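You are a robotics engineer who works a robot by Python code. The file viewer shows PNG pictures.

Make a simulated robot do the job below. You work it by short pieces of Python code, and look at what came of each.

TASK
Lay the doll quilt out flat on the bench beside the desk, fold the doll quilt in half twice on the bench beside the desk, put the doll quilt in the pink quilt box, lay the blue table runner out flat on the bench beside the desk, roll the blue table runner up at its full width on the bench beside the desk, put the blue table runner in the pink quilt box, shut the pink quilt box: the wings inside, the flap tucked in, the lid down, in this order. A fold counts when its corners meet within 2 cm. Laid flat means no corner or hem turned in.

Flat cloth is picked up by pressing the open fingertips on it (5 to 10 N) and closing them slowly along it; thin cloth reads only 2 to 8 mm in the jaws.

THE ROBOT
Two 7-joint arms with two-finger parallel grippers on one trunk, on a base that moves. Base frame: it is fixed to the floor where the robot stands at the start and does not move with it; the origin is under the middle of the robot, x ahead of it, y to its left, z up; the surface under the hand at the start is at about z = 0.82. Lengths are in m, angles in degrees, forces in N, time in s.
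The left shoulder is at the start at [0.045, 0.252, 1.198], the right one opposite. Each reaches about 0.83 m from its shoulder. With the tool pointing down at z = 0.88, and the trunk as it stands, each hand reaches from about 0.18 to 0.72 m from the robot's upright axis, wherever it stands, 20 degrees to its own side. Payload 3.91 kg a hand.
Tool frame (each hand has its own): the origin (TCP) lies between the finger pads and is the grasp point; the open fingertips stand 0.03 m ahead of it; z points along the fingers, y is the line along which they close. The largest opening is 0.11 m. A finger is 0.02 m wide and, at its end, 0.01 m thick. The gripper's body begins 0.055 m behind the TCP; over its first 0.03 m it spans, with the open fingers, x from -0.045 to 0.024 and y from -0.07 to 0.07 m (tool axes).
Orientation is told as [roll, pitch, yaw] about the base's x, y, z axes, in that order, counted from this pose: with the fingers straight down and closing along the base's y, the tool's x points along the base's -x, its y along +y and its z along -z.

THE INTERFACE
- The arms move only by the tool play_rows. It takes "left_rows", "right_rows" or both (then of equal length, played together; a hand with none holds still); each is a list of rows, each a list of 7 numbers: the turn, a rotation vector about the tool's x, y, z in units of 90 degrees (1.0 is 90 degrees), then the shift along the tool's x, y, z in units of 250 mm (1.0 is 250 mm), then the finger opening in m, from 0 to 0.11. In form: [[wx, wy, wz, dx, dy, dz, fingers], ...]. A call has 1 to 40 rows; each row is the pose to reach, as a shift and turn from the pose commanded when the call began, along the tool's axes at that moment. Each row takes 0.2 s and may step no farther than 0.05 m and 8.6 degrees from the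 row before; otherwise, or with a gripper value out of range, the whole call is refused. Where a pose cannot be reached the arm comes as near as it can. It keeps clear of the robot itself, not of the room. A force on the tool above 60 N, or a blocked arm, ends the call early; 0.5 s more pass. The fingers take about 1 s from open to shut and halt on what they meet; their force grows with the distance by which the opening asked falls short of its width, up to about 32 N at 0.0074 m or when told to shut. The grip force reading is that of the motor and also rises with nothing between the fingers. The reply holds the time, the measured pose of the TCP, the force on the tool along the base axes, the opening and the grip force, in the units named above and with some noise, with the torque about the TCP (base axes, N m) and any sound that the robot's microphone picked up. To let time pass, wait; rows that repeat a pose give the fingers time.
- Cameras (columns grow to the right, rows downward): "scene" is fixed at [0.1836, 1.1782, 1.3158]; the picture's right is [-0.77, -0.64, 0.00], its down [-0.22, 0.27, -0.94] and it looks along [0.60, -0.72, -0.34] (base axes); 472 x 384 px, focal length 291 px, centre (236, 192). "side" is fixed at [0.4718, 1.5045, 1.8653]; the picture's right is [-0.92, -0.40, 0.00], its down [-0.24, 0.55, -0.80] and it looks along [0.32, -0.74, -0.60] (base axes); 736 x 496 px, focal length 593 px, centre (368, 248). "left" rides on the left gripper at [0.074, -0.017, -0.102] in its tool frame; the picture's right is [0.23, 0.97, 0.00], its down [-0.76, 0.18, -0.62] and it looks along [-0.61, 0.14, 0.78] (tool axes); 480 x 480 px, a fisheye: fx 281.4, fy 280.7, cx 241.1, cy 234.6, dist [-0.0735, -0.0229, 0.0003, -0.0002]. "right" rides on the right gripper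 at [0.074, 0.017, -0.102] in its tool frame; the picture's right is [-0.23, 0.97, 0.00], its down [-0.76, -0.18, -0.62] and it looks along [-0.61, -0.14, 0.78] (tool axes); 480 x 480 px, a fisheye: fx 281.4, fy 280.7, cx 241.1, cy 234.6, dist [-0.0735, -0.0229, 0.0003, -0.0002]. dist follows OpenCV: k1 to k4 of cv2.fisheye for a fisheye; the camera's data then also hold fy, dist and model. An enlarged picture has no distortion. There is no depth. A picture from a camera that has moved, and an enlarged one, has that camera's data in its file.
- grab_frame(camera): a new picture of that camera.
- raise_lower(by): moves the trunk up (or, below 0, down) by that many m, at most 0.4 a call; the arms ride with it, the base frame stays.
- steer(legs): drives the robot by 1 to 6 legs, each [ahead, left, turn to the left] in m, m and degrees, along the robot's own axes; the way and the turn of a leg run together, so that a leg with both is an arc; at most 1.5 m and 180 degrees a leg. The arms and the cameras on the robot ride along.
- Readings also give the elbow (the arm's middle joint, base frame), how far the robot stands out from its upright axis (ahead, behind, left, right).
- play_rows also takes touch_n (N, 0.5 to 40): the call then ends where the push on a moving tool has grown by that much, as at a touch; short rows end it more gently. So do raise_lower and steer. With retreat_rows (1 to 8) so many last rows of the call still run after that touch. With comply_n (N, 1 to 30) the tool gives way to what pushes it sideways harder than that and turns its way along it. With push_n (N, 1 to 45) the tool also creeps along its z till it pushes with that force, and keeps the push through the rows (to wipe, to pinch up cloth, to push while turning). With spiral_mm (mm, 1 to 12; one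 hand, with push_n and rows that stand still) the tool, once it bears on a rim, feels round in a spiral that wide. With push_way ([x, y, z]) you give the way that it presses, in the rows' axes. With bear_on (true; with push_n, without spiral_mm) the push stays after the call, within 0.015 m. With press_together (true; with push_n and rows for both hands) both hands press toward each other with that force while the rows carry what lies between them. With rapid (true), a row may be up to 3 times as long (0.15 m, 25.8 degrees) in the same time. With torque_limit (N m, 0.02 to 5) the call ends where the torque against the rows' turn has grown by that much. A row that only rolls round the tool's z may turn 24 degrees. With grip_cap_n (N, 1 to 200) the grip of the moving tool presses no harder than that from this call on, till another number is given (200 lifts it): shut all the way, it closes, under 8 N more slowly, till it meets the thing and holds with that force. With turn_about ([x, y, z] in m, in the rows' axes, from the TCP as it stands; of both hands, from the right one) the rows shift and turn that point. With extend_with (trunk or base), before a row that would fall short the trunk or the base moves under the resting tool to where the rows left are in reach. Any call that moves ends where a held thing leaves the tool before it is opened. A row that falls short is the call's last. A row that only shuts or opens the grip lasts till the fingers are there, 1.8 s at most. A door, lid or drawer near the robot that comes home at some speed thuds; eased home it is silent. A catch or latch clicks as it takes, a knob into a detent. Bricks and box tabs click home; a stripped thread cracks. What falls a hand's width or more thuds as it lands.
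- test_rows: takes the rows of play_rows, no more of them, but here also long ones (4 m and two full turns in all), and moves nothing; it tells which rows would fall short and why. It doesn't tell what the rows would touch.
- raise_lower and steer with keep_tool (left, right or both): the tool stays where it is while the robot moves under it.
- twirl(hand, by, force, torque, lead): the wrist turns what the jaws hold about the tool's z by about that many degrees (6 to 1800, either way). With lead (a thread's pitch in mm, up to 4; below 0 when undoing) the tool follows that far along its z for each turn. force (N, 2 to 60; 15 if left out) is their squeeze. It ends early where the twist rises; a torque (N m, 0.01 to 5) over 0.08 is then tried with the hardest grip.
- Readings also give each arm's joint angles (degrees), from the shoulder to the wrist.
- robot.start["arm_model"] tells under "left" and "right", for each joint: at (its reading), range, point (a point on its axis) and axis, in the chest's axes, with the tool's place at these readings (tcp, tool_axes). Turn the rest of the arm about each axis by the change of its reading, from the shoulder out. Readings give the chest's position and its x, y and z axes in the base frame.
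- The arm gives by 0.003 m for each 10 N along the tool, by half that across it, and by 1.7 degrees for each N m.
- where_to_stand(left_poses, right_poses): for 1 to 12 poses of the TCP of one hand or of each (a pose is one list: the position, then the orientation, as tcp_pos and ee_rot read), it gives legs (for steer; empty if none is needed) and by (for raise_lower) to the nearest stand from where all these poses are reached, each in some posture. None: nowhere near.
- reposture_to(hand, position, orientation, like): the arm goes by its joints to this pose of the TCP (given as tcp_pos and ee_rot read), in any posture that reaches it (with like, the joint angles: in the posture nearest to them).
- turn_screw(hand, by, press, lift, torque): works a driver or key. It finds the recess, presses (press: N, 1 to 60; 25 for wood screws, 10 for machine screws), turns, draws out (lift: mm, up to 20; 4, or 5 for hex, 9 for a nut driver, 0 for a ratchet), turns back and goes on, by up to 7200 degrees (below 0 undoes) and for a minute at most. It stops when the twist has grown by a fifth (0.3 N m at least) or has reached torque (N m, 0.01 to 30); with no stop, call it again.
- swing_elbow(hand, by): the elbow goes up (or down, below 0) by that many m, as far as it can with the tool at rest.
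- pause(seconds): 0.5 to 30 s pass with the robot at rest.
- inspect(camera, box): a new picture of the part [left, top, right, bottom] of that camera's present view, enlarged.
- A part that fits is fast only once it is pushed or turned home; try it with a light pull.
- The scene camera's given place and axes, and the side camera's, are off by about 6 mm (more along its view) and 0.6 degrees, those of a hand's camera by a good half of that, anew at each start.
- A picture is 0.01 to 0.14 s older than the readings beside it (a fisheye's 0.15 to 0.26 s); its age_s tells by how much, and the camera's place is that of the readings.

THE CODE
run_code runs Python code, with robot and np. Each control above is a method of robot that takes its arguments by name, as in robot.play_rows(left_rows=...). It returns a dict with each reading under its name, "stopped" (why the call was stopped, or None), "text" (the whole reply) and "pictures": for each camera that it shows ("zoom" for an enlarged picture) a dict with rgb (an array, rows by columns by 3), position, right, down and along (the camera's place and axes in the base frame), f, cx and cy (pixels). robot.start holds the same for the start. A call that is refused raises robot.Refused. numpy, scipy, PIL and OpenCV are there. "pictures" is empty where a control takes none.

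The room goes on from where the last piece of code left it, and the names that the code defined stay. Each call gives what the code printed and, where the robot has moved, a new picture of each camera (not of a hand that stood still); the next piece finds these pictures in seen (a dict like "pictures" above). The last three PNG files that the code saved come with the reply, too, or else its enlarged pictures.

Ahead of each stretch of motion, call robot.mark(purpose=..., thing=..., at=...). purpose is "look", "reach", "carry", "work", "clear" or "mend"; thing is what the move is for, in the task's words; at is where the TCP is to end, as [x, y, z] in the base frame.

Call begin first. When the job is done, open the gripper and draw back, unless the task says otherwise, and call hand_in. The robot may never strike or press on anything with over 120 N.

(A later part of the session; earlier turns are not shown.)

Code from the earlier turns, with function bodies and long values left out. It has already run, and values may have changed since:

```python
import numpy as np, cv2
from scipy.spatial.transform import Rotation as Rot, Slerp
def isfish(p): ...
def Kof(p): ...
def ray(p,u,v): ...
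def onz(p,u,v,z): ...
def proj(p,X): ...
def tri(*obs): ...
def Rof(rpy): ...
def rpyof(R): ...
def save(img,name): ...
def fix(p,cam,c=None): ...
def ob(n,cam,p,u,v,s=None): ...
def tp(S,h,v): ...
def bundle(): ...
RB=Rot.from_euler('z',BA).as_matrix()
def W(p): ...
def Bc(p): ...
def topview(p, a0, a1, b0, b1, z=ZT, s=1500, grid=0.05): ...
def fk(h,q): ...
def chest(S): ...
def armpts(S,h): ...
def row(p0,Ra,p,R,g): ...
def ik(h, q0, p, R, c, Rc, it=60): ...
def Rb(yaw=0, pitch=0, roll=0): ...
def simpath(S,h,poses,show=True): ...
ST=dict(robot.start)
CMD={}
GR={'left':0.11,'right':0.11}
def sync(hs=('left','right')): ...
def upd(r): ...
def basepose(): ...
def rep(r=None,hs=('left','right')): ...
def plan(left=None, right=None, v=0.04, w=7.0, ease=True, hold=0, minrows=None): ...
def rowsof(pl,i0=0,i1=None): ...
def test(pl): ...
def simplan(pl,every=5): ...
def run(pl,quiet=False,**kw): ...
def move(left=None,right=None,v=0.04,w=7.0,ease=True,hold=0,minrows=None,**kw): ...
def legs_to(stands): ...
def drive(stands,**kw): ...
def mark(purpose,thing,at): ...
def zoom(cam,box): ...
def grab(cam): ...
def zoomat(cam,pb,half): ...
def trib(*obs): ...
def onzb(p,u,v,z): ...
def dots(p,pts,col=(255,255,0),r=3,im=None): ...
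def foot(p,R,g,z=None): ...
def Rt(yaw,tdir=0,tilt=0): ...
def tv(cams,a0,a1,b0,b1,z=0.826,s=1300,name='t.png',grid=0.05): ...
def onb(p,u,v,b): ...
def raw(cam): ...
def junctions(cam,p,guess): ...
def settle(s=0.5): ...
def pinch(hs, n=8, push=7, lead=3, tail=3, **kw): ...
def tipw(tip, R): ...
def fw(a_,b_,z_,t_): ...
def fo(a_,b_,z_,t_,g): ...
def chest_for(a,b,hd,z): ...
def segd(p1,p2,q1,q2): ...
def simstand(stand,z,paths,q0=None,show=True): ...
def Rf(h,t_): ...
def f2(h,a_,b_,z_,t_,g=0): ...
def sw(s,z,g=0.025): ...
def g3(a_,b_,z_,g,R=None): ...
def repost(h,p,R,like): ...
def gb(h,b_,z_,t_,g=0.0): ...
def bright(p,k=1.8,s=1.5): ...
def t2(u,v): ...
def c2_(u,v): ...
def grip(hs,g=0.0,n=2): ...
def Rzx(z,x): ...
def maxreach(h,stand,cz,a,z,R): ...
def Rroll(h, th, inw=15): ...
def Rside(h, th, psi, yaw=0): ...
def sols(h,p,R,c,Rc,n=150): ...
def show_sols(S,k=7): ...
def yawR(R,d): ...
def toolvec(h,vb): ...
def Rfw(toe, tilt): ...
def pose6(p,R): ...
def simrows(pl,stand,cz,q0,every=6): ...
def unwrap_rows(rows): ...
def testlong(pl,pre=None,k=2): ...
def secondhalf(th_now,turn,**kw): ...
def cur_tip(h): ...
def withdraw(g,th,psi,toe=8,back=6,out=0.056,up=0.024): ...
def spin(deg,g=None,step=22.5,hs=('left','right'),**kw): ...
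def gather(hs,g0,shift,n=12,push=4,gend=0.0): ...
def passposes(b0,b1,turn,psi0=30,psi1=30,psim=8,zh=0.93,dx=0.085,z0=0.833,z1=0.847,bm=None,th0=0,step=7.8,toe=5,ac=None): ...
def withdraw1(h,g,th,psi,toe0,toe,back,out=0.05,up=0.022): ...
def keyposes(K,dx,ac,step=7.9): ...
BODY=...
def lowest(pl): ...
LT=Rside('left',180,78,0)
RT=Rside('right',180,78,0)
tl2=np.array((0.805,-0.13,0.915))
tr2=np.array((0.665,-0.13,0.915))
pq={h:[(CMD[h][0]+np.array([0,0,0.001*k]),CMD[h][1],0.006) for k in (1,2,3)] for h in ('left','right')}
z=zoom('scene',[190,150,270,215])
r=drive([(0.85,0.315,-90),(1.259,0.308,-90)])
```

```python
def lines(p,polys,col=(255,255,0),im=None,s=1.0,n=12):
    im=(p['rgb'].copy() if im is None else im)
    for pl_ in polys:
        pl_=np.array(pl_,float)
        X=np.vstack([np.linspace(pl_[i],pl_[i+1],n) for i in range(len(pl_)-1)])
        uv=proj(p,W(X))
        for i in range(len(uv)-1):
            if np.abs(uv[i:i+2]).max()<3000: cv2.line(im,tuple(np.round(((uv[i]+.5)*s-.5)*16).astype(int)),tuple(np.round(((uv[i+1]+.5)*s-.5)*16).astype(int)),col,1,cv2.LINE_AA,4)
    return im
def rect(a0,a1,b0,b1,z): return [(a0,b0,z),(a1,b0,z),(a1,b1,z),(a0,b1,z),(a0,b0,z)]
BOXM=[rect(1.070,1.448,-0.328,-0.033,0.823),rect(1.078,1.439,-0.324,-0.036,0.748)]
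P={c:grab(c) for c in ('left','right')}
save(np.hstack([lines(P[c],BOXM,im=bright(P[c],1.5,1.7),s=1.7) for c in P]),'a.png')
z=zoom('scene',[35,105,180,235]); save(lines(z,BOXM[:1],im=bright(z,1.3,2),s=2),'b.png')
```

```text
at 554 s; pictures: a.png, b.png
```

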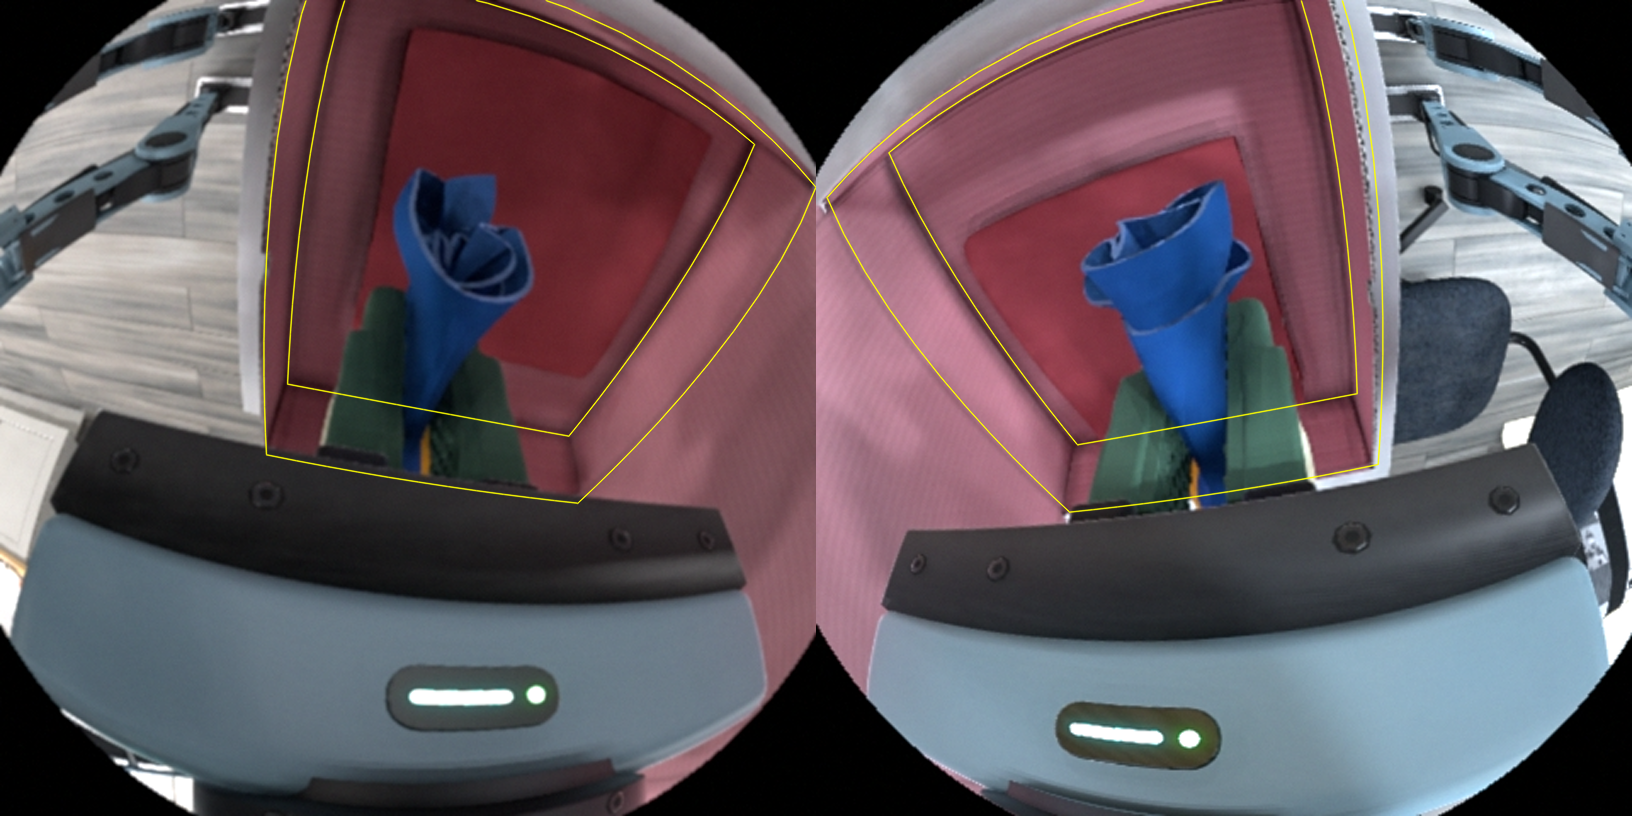

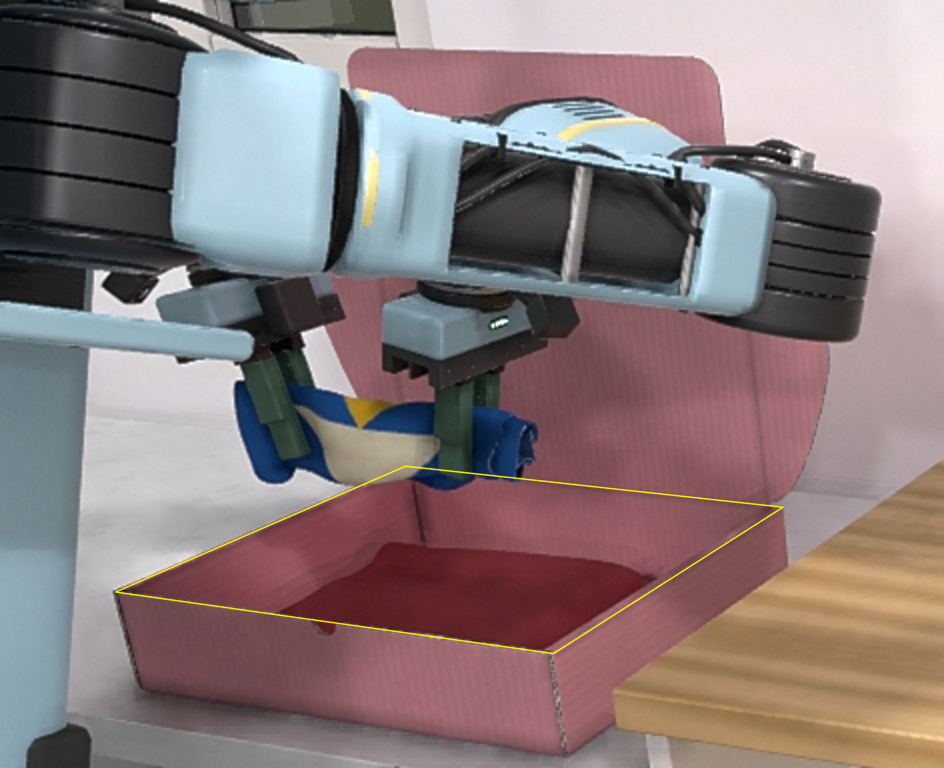

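```python
path=[(-0.19,0.875),(-0.212,0.82),(-0.205,0.795),(-0.18,0.786)]
mark('carry','blue table runner',tipw((1.332,-0.18,0.786),LT))
pl=plan(left=[(tipw((1.332,b,z),LT),LT,0.006) for b,z in path],right=[(tipw((1.192,b,z),RT),RT,0.006) for b,z in path],v=[0.03,0.025,0.012,0.012])
if test(pl): r=run(pl)
z=zoom('scene',[35,130,180,235]); save(bright(z,1.3,2),'b.png')
```

```text
12 rows: every row is in reach
  >> left joints allow a turn about the tool's z of [320.0, -50.0]
  >> right joints allow a turn about the tool's z of [20.0, -320.0]
  >> stops so far 1
t 556.6 base [  1.265   0.309 -90.058] chest [1.264, 1.0356, 1.21] out [0.542, 0.28, 0.436, 0.438]
  left p [ 1.3383 -0.1791  0.8153] z [-0.2  -0.   -0.98] y [ 0. -1.  0.] F [-0.1 -0.1 -0.5] w 0.0093 gf 20.9 elb [1.63 0.01 1.02] q [  72   24  -73   87 -117   79  148]
  right p [ 1.185  -0.1813  0.8151] z [ 0.21 -0.01 -0.98] y [ 0.01  1.   -0.01] F [ 0.6 -0.  -0.1] w 0.0117 gf 25.5 elb [ 0.89 -0.01  1.06] q [  80   26  -84   87 -110   72  150]
   (12 rows, wall 49s)
at 557 s; pictures: scene, right, left, side, b.png
```

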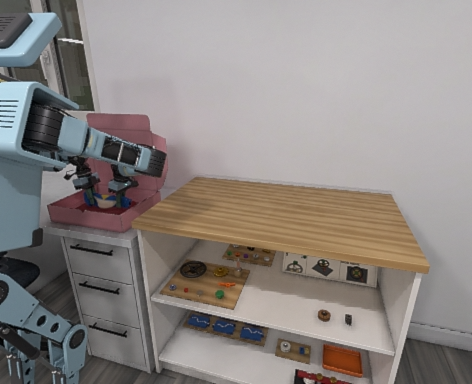

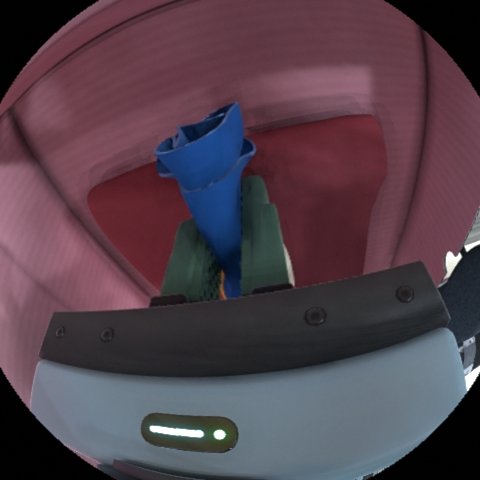

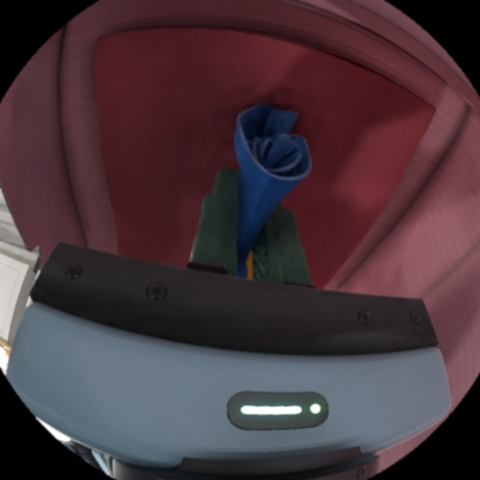

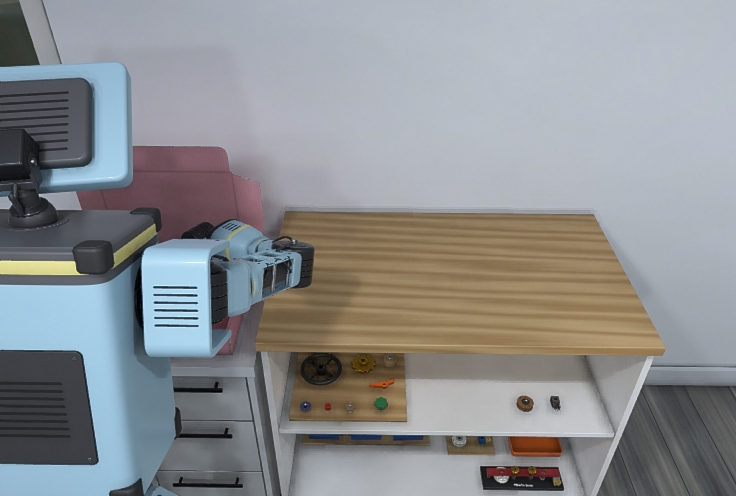

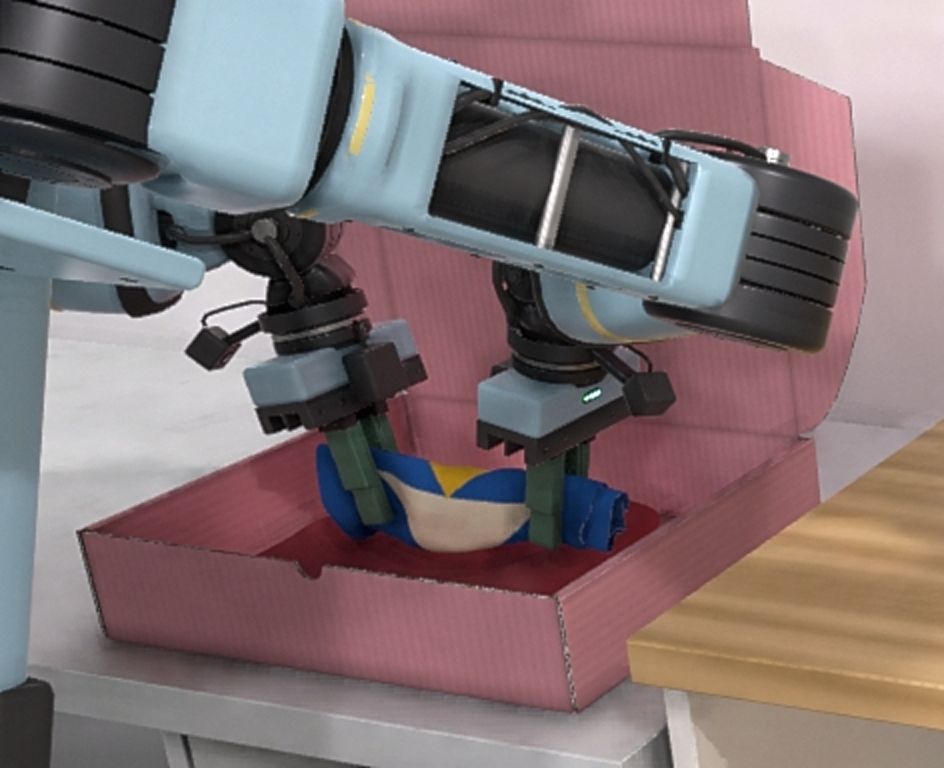

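```python
pl=plan(left=[(tipw((1.332,-0.170,0.777),LT),LT,0.006)],right=[(tipw((1.192,-0.170,0.780),RT),RT,0.006)],minrows=2,ease=False)
r=run(pl,quiet=True)
if not r['stopped']:
    mark('clear','blue table runner',tipw((1.332,-0.175,0.89),LT))
    pl=plan(left=[(tipw((1.332,-0.175,0.781),LT),LT,0.10),(tipw((1.332,-0.175,0.80),LT),LT,0.105),(tipw((1.338,-0.175,0.885),LT),LT,0.10)],right=[(tipw((1.192,-0.175,0.786),RT),RT,0.10),(tipw((1.192,-0.175,0.80),RT),RT,0.105),(tipw((1.184,-0.175,0.885),RT),RT,0.10)],minrows=[7,2,3],ease=False,v=0.03)
    r=run(pl)
z=zoom('scene',[35,130,180,235]); save(bright(z,1.3,2),'b.png')
```

```text
>> left joints allow a turn about the tool's z of [330.0, -20.0]
  >> right joints allow a turn about the tool's z of [20.0, -320.0]
  >> stops so far 1
t 560.5 base [  1.265   0.309 -90.058] chest [1.2642, 1.0353, 1.2097] out [0.546, 0.28, 0.455, 0.461]
  left p [ 1.3449 -0.176   0.9135] z [-0.21 -0.   -0.98] y [ 0. -1.  0.] F [-0.2 -0.4 -0.3] w 0.0996 gf 0.2 elb [ 1.64 -0.01  1.06] q [  80   28  -69   97 -110   88  154]
  right p [ 1.179  -0.1746  0.914 ] z [ 0.21  0.   -0.98] y [0. 1. 0.] F [0.8 0.3 0.3] w 0.0996 gf 0.0 elb [ 0.87 -0.02  1.1 ] q [  88   30  -80   97 -103   81  155]
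   (12 rows, wall 35s)
at 561 s; pictures: scene, right, left, side, b.png
```

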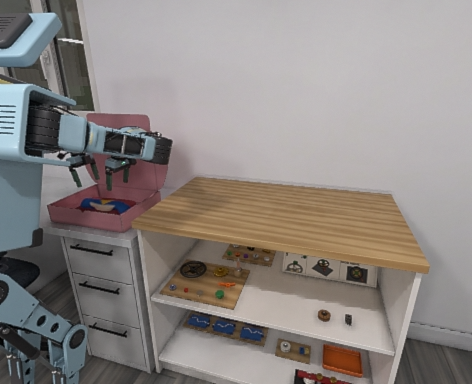

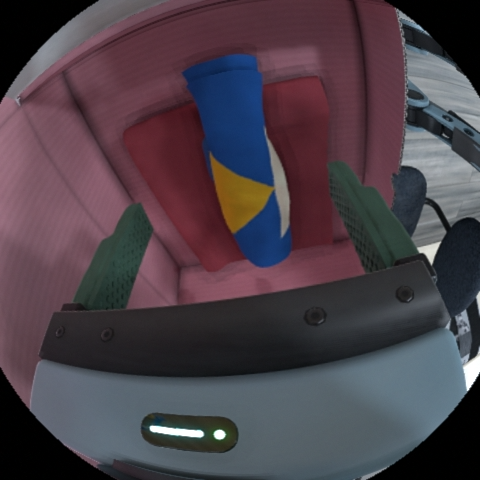

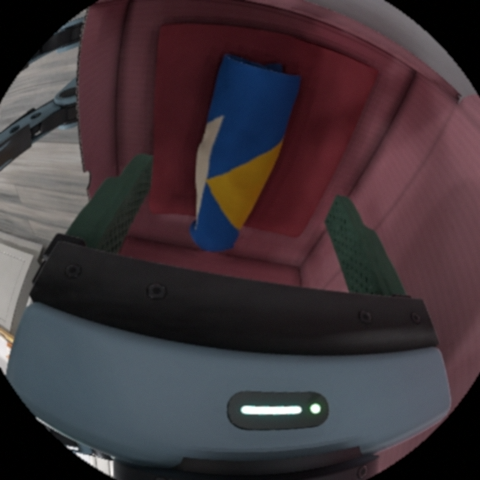

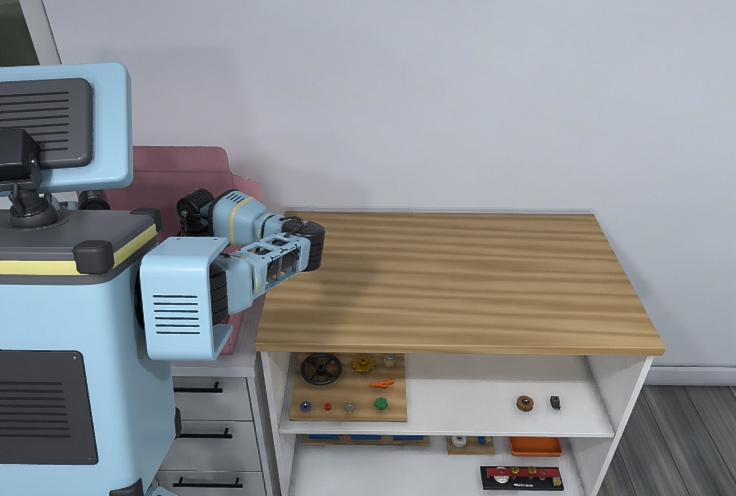

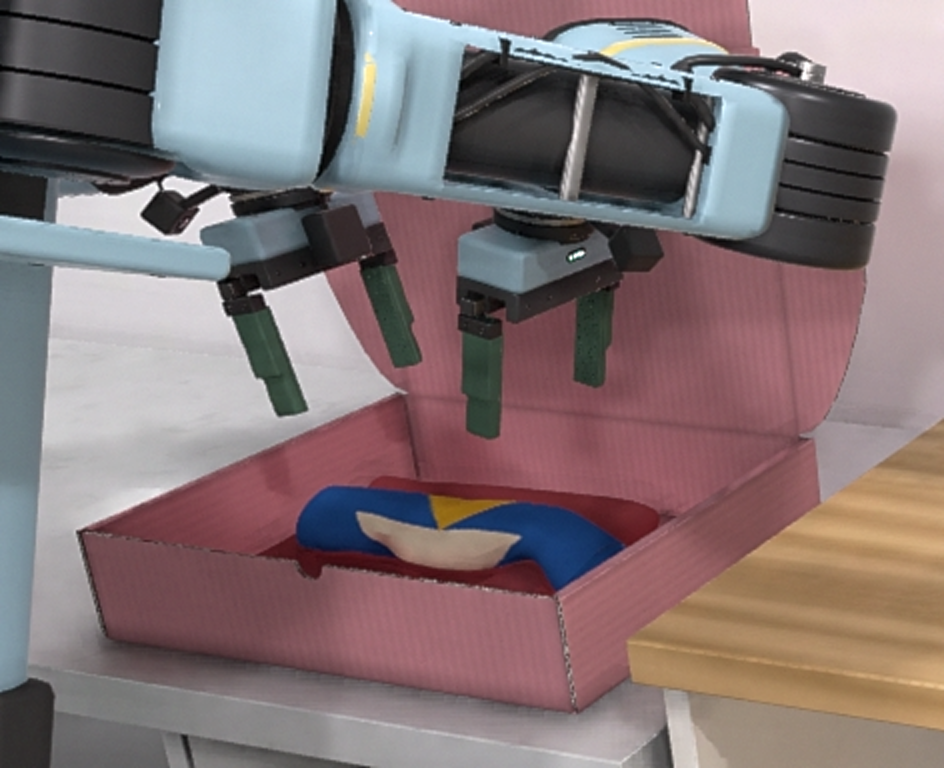

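```python
P={c:grab(c) for c in ('left','right')}
print('yellow tip',trib((P['left'],207,180),(P['right'],274,188)))
print('yellow far corners',trib((P['left'],283,142),(P['right'],235,233)),trib((P['left'],241,229),(P['right'],210,153)))
tv([P['left'],P['right']],1.05,1.47,-0.35,-0.01,z=0.785,s=1600,name='t.png',grid=0.05)
zs=zoom('side',[70,135,290,290]); save(bright(zs,1.2,1.6),'a.png')
zc=zoom('scene',[70,105,190,205]); save(bright(zc,1.3,2),'b.png')
print(zs['rgb'].shape,zc['rgb'].shape)
```

```text
yellow tip (array([ 1.2641, -0.1522,  0.7969]), array([2.3, 2.3]))
yellow far corners (array([ 1.3219, -0.2067,  0.7945]), array([0.5, 0.5])) (array([ 1.2068, -0.1987,  0.8002]), array([2.4, 2.4]))
(496, 736, 3) (384, 472, 3)
at 561 s; pictures: t.png, a.png, b.png
```

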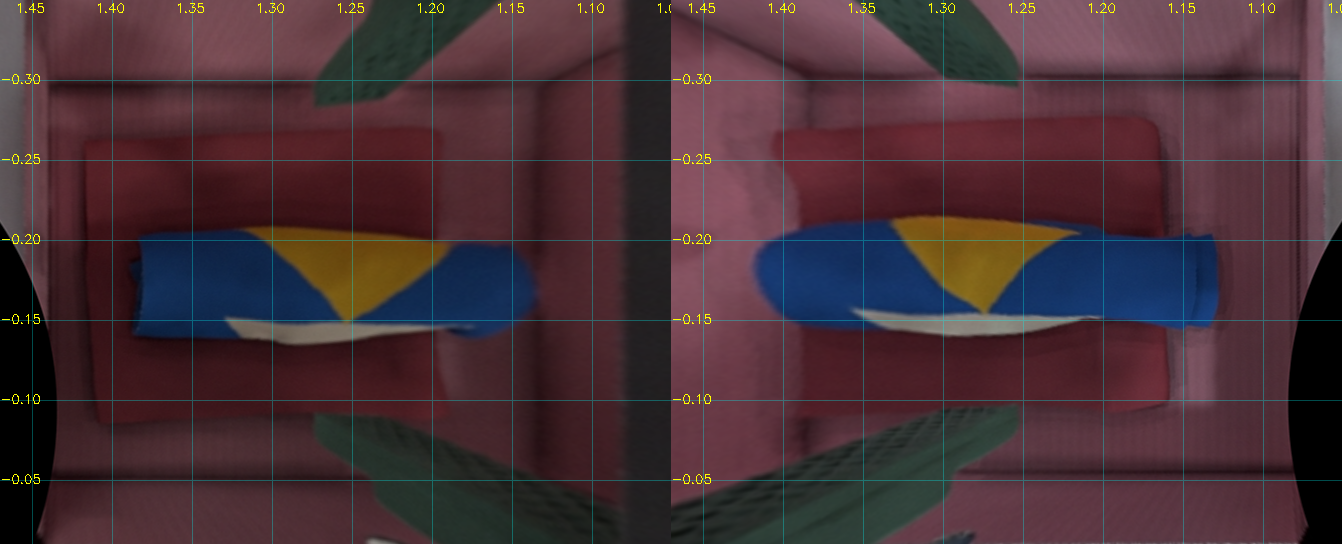

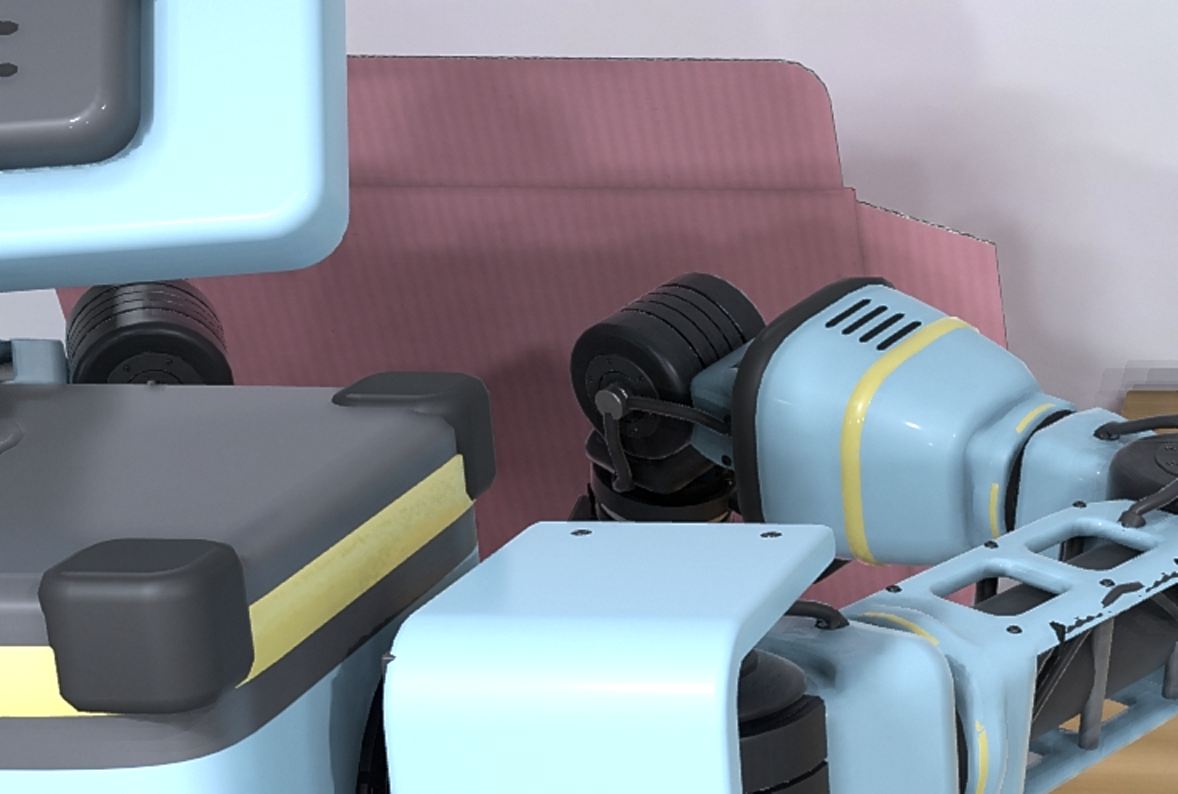

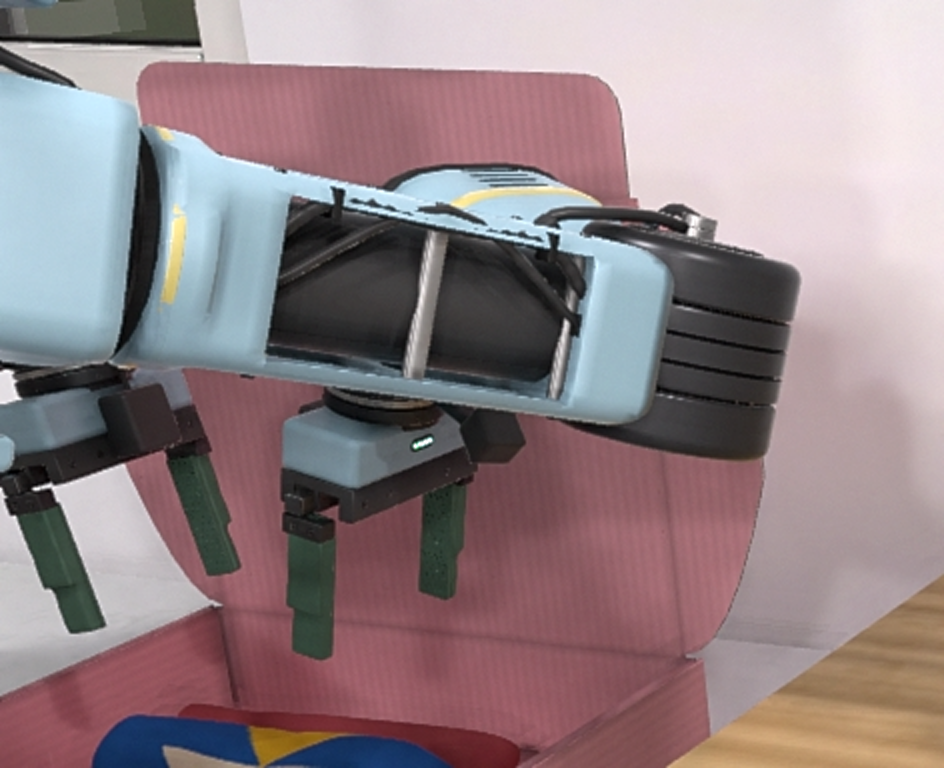

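```python
print('lid corner',trib((zs,854/1.6,189/1.6),(zc,637/2,199/2)))
for nm,(u,v) in dict(lidc=(854,189),wtip=(996,243),wroot=(858,201),flapbase=(843,188),flaptop=(780,60),flaptopL=(400,56)).items(): print(nm,onb(zs,u/1.6,v/1.6,-0.327))
for nm,(u,v) in dict(lidc=(637,199),ftL=(165,62),ftR=(585,73),fL=(137,95),fR=(622,115),w1=(765,470),w2=(752,550),w3=(735,605),w4=(715,643),w5=(693,657),l1=(222,604),l2=(190,570),l3=(155,520),l4=(130,470)).items(): print(nm,onb(zc,u/2,v/2,-0.327))
```

```text
lid corner (array([ 1.0817, -0.3279,  1.1117]), array([0.2, 0.2]))
lidc [ 1.0813 -0.327   1.1124]
wtip [ 1.0125 -0.327   1.0817]
wroot [ 1.0802 -0.327   1.1055]
flapbase [ 1.0868 -0.327   1.1129]
flaptop [ 1.1083 -0.327   1.1842]
flaptopL [ 1.2958 -0.327   1.1846]
lidc [ 1.0812 -0.327   1.1118]
ftL [ 1.4059 -0.327   1.183 ]
ftR [ 1.107  -0.327   1.1835]
fL [ 1.4318 -0.327   1.1624]
fR [ 1.0852 -0.327   1.1602]
w1 [ 1.0121 -0.327   0.9513]
w2 [ 1.0262 -0.327   0.8991]
w3 [ 1.0419 -0.327   0.8617]
w4 [ 1.0589 -0.327   0.8347]
w5 [ 1.0759 -0.327   0.8235]
l1 [ 1.4379 -0.327   0.8248]
l2 [ 1.4596 -0.327   0.8472]
l3 [ 1.4811 -0.327   0.8808]
l4 [ 1.494  -0.327   0.9148]
at 561 s; pictures: none, as the robot has not moved
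```

```python
HB,HZ,LL=-0.327,0.823,0.289
AW={'left':1.436,'right':1.081}
def lidR(phi): # bench-frame rotation that takes the upright lid to opening angle phi
    return Rot.from_euler('x',-(90-phi),degrees=True).as_matrix()
def lidpt(a,s,d,phi=90): return np.array([a,HB,HZ])+lidR(phi)@np.array([0,d,s])
WO=[(0,0.003),(0.012,0.022),(0.039,0.039),(0.076,0.055),(0.128,0.069),(0.258,0.069),(0.2825,0)]
def wingpt(h,s,r,th,phi=90):
    sg=1 if h=='left' else -1; t=np.radians(th)
    return lidpt(AW[h]+sg*r*np.cos(t),s,r*np.sin(t),phi)
def flappt(a,r,fl,phi=90):
    t=np.radians(fl); return lidpt(a,LL+r*np.cos(t),r*np.sin(t),phi)
def lidmodel(phi=90,tl=0,tr=0,fl=0):
    M=[[lidpt(AW['left'],0,0,phi),lidpt(AW['left'],LL,0,phi),lidpt(AW['right'],LL,0,phi),lidpt(AW['right'],0,0,phi)]]
    M+=[[wingpt('left',s,r,tl,phi) for s,r in WO],[wingpt('right',s,r,tr,phi) for s,r in WO]]
    M+=[[flappt(a,r,fl,phi) for a,r in ((1.431,0),(1.431,0.05),(1.425,0.065),(1.41,0.071),(1.107,0.071),(1.092,0.065),(1.086,0.05),(1.086,0))]]
    return M
PSI=40
def Rw(h,th,phi=90,psi=PSI):
    sg=1 if h=='left' else -1
    return RB@lidR(phi)@RB.T@yawR(Rside(h,0,psi),sg*th)
def wpose(h,r,th,s=0.207,phi=90,back=0,thh=None):
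    R=Rw(h,th if thh is None else thh,phi); return tipw(wingpt(h,s,r,th,phi),R)-back*(RB.T@R)[:,2],R
print((RB.T@Rw('left',90)).round(2), lidpt(1.2,LL,0,0))
def topath(h):
    sg=1 if h=='left' else -1; am=1.2585
    out=[]
    for (da,b,z,th,psi) in [(0.11,-0.165,0.93,150,76),(0.16,-0.16,0.99,90,70),(0.23,-0.19,1.05,35,55),(0.28,-0.26,1.085,5,43)]:
        R=Rside(h,th,psi); out.append((tipw((am+sg*da,b,z),R),R))
    out.append(wpose(h,0.035,0,back=0.08))
    return out
for h in ('left','right'): print(h,[(RB.T@R)[:,0].round(2) for p,R in topath(h)])
paths={h:topath(h)+[wpose(h,0.035,t) for t in (0,30,60,90,110,122)] for h in ('left','right')}
res=simstand(basepose(),1.21,paths)
```

```text
[[-0.   -1.   -0.  ]
 [-0.64  0.   -0.77]
 [ 0.77  0.   -0.64]] [ 1.2   -0.038  0.823]
left [array([ 0.84, -0.5 , -0.21]), array([-0., -1.,  0.]), array([-0.67, -0.57,  0.47]), array([-0.68, -0.09,  0.73]), array([-0.64,  0.  ,  0.77])]
right [array([-0.84, -0.5 , -0.21]), array([ 0., -1.,  0.]), array([ 0.67, -0.57,  0.47]), array([ 0.68, -0.09,  0.73]), array([ 0.64, -0.  ,  0.77])]
  left [ 1.376 -0.165  0.959] q [  84   34  -67  103 -103   89  124] err 0.000 0.0 elb [ 1.68 -0.    1.09] wr [ 1.42 -0.16  1.14]
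  left [ 1.429 -0.16   1.018] q [ 87  44 -63 107 -91  88  59] err 0.000 0.0 elb [1.73 0.02 1.12] wr [ 1.49 -0.16  1.2 ]
  left [ 1.506 -0.19   1.075] q [ 84  53 -51  97 -76  88 -13] err 0.000 0.0 elb [1.77 0.06 1.13] wr [ 1.61 -0.19  1.23]
  left [ 1.56  -0.26   1.105] q [ 88  46 -45  70 -70  95 -60] err 0.000 0.0 elb [1.74 0.03 1.13] wr [ 1.7  -0.26  1.24]
  left [ 1.555 -0.327  1.101] q [ 97  32 -48  39 -74  99 -80] err 0.000 0.0 elb [ 1.67 -0.03  1.17] wr [ 1.7  -0.33  1.22]
  left [ 1.494 -0.327  1.049] q [ 90  30 -48  49 -75  91 -75] err 0.000 0.0 elb [ 1.66 -0.02  1.13] wr [ 1.64 -0.33  1.17]
  left [ 1.486 -0.298  1.049] q [ 78  46 -48  88 -88  63 -32] err 0.000 0.0 elb [1.74 0.04 1.09] wr [ 1.61 -0.23  1.17]
  left [ 1.465 -0.277  1.049] q [  75   48  -52  109 -126   61   23] err 0.000 0.0 elb [1.75 0.06 1.09] wr [ 1.54 -0.15  1.17]
  left [ 1.436 -0.269  1.049] q [  76   35  -56  114 -154   88   58] err 0.000 0.0 elb [1.69 0.02 1.06] wr [ 1.44 -0.12  1.17]
  left [ 1.416 -0.273  1.049] q [  81   25  -61  106 -163  104   74] err 0.000 0.0 elb [ 1.63 -0.02  1.07] wr [ 1.37 -0.14  1.17]
  left [ 1.405 -0.278  1.049] q [  86   19  -66   98 -163  112   85] err 0.000 0.0 elb [ 1.6  -0.03  1.09] wr [ 1.33 -0.15  1.17]
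  right [ 1.141 -0.165  0.959] q [ 92  38 -78 103 -97  82 123] err 0.000 0.0 elb [ 0.83 -0.    1.13] wr [ 1.1  -0.16  1.14]
  right [ 1.088 -0.16   1.018] q [ 94  48 -72 107 -87  82  57] err 0.000 0.0 elb [0.78 0.03 1.15] wr [ 1.02 -0.16  1.2 ]
  right [ 1.011 -0.19   1.075] q [ 91  56 -61  96 -71  83 -17] err 0.000 0.0 elb [0.75 0.07 1.15] wr [ 0.9  -0.19  1.23]
  right [ 0.957 -0.26   1.105] q [ 92  49 -54  68 -64  93 -64] err 0.000 0.0 elb [0.78 0.04 1.15] wr [ 0.82 -0.26  1.24]
  right [ 0.962 -0.327  1.101] q [101  33 -56  36 -68  98 -83] err 0.000 0.0 elb [ 0.85 -0.02  1.18] wr [ 0.82 -0.33  1.22]
  right [ 1.023 -0.327  1.049] q [ 93  32 -56  47 -68  89 -78] err 0.000 0.0 elb [ 0.86 -0.02  1.14] wr [ 0.88 -0.33  1.17]
  right [ 1.031 -0.298  1.049] q [ 84  50 -58  87 -81  58 -34] err 0.000 0.0 elb [0.77 0.05 1.12] wr [ 0.9  -0.23  1.17]
  right [ 1.052 -0.277  1.049] q [  84   53  -63  109 -122   54   26] err 0.000 0.0 elb [0.76 0.06 1.12] wr [ 0.98 -0.15  1.17]
  right [ 1.081 -0.269  1.049] q [  84   41  -65  114 -150   83   64] err 0.000 0.0 elb [0.82 0.02 1.1 ] wr [ 1.08 -0.12  1.17]
  right [ 1.101 -0.273  1.049] q [  85   29  -67  107 -158  102   79] err 0.000 0.0 elb [ 0.88 -0.02  1.09] wr [ 1.15 -0.14  1.17]
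  right [ 1.112 -0.278  1.049] q [  87   22  -68  100 -161  110   86] err 0.000 0.0 elb [ 0.92 -0.03  1.09] wr [ 1.19 -0.15  1.17]
  arm gaps [np.float64(0.235), np.float64(0.341), np.float64(0.494), np.float64(0.504), np.float64(0.504), np.float64(0.471), np.float64(0.455), np.float64(0.413), np.float64(0.355), np.float64(0.216), np.float64(0.139)]
at 561 s; pictures: none, as the robot has not moved
```

```python
PSI=38
def Rw(h,th,phi=90,psi=None):
    sg=1 if h=='left' else -1
    return RB@lidR(phi)@RB.T@yawR(Rside(h,0,PSI if psi is None else psi),sg*th)
gs=[0.09,0.075,0.06,0.05,0.05]
wp={h:[(p,R,g) for (p,R),g in zip(topath(h),gs)] for h in ('left','right')}
pl=plan(**wp,v=0.04,w=8.0)
ok=test(pl)
# clearance of the gripper bodies to the lid plane on the way
for h in pl: print(h,[ (round(Bc(p+BODY@R.T)[:,1].min(),3), round(Bc(p)[0],2)) for p,R,g in pl[h][::3]])
print(BODY)
if ok:
    mark('reach','wings of the pink quilt box',wpose('left',0.035,0)[0])
    r=run(pl)
```

```text
27 rows: every row is in reach
left [(np.float64(-0.245), np.float64(1.35)), (np.float64(-0.244), np.float64(1.37)), (np.float64(-0.262), np.float64(1.39)), (np.float64(-0.267), np.float64(1.41)), (np.float64(-0.265), np.float64(1.43)), (np.float64(-0.277), np.float64(1.46)), (np.float64(-0.282), np.float64(1.49)), (np.float64(-0.286), np.float64(1.53)), (np.float64(-0.351), np.float64(1.56))]
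right [(np.float64(-0.245), np.float64(1.17)), (np.float64(-0.244), np.float64(1.15)), (np.float64(-0.263), np.float64(1.13)), (np.float64(-0.269), np.float64(1.11)), (np.float64(-0.264), np.float64(1.09)), (np.float64(-0.273), np.float64(1.06)), (np.float64(-0.279), np.float64(1.02)), (np.float64(-0.286), np.float64(0.99)), (np.float64(-0.352), np.float64(0.95))]
[[-0.045 -0.07  -0.055]
 [-0.045 -0.07  -0.085]
 [-0.045  0.07  -0.055]
 [-0.045  0.07  -0.085]
 [ 0.024 -0.07  -0.055]
 [ 0.024 -0.07  -0.085]
 [ 0.024  0.07  -0.055]
 [ 0.024  0.07  -0.085]
 [ 0.103 -0.04  -0.105]
 [ 0.103  0.04  -0.105]
 [ 0.085 -0.04  -0.085]
 [ 0.085  0.04  -0.085]]
  >> left joints allow a turn about the tool's z of [90.0, -250.0]
  >> right joints allow a turn about the tool's z of [260.0, -90.0]
  >> stops so far 1
t 566.6 base [  1.265   0.309 -90.058] chest [1.2642, 1.0354, 1.2118] out [0.69, 0.28, 0.52, 0.526]
  left p [ 1.5578 -0.3263  1.0967] z [-0.79 -0.   -0.62] y [-0.  1.  0.] F [ 0.5 -0.5 -0.3] w 0.0496 gf 0.0 elb [ 1.68 -0.02  1.16] q [ 95  33 -45  42 -74  99 -79]
  right p [ 0.9587 -0.3265  1.0978] z [ 0.79 -0.   -0.62] y [-0. -1. -0.] F [-0.1 -0.1  0.1] w 0.0496 gf 0.0 elb [ 0.84 -0.02  1.17] q [ 99  34 -54  37 -67  98 -83]
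   (27 rows, wall 14s)
at 567 s; pictures: scene, right, left, side
```

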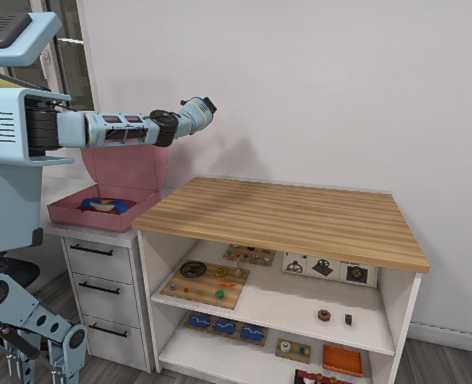

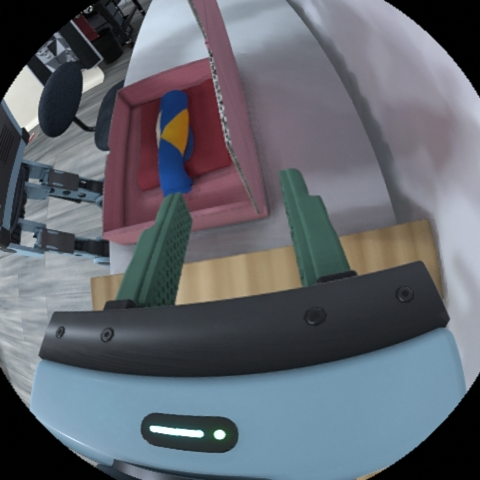

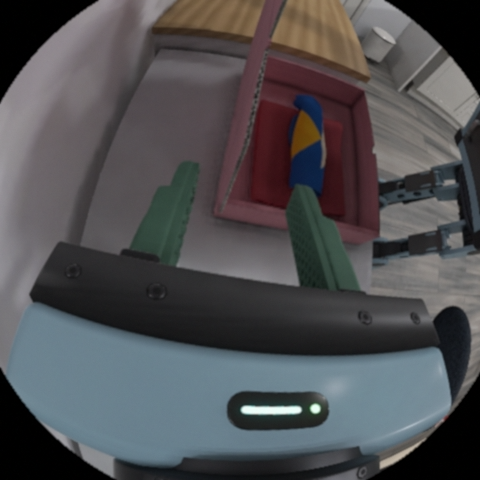

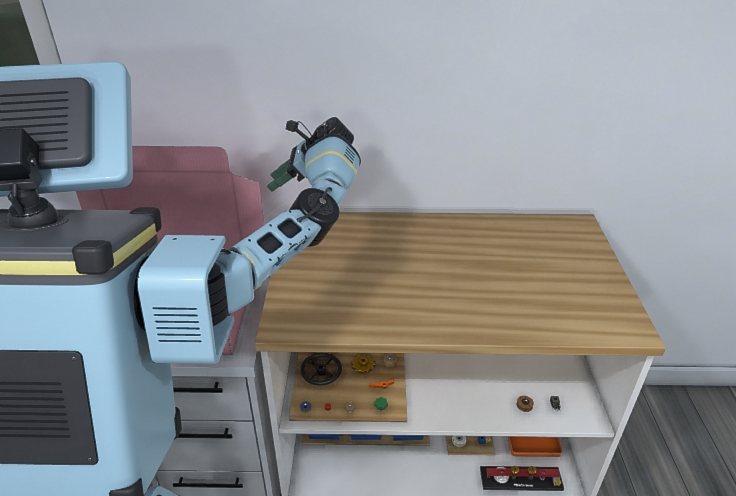

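```python
def look(model,name='a.png',cams=('left','right'),k=1.5,s=1.7):
    P={c:grab(c) for c in cams}
    save(np.hstack([lines(P[c],BOXM[:1]+model,im=bright(P[c],k,s),s=s) for c in P]),name); return P
P=look(lidmodel())
```

```text
at 567 s; pictures: a.png
```

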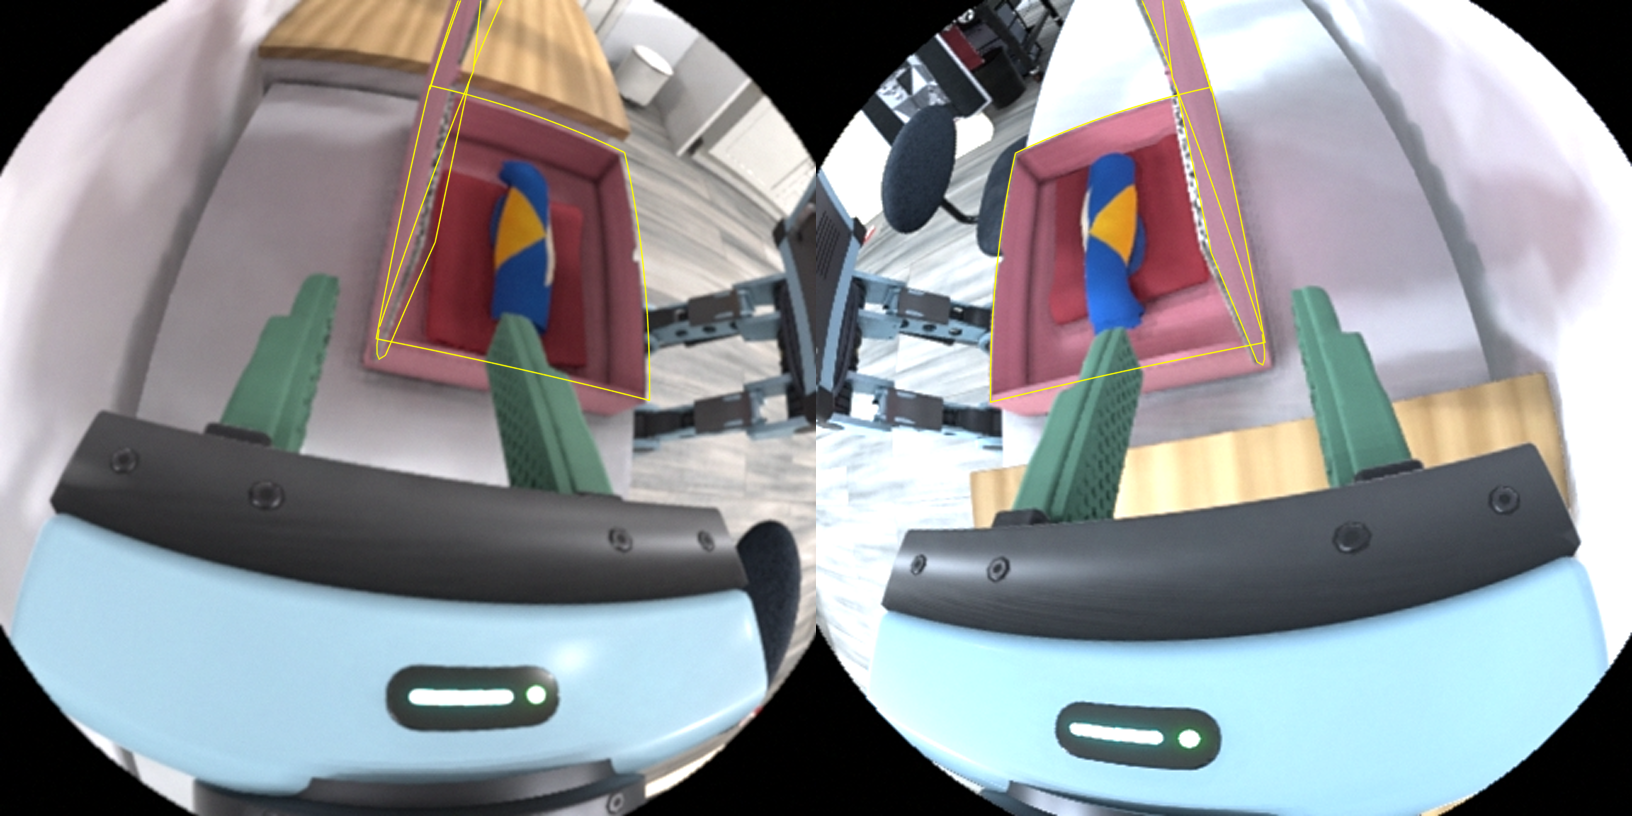

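```python
OFF={'left':np.array([0,-0.003,0]),'right':np.array([0,0,0.])}
def wp_(h,r,th,g,**k):
    p,R=wpose(h,r,th,**k); return (p+OFF[h],R,g)
HS=('left','right')
pl1=plan(**{h:[wp_(h,0.033,0,0.035,back=0.035),wp_(h,0.033,0,0.008)] for h in HS},v=0.018)
full=plan(**{h:[wp_(h,0.033,0,0.008)]+[wp_(h,0.033,t,0.008) for t in range(10,121,10)] for h in HS},w=7.5)
test(full)
r=run(pl1,quiet=True)
if not r['stopped']:
    mark('work','wings of the pink quilt box',wpose('left',0.033,118)[0])
    pl=plan(**{h:[wp_(h,0.033,t,0.008) for t in range(10,61,10)] for h in HS},w=6.5)
    r=run(pl)
    P=look(lidmodel(90,55,55))
```

```text
21 rows: every row is in reach
  >> left joints allow a turn about the tool's z of [260.0, -200.0]
  >> right joints allow a turn about the tool's z of [200.0, -260.0]
  >> stops so far 1
t 571.4 base [  1.265   0.309 -90.058] chest [1.2643, 1.0346, 1.2102] out [0.617, 0.28, 0.568, 0.583]
  left p [ 1.4648 -0.2797  1.0493] z [-0.4  -0.69 -0.61] y [-0.87  0.5   0.  ] F [ 3.6 -0.5  2.3] w 0.0079 gf 1.5 elb [1.75 0.06 1.08] q [  73   49  -50  110 -128   59   24]
  right p [ 1.0519 -0.2778  1.0475] z [ 0.4  -0.68 -0.61] y [-0.86 -0.5  -0.01] F [-3.8  0.2  0.2] w 0.0085 gf 2.3 elb [0.76 0.06 1.12] q [  82   54  -62  110 -124   52   27]
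   (12 rows, wall 42s)
at 571 s; pictures: scene, right, left, side, a.png
```

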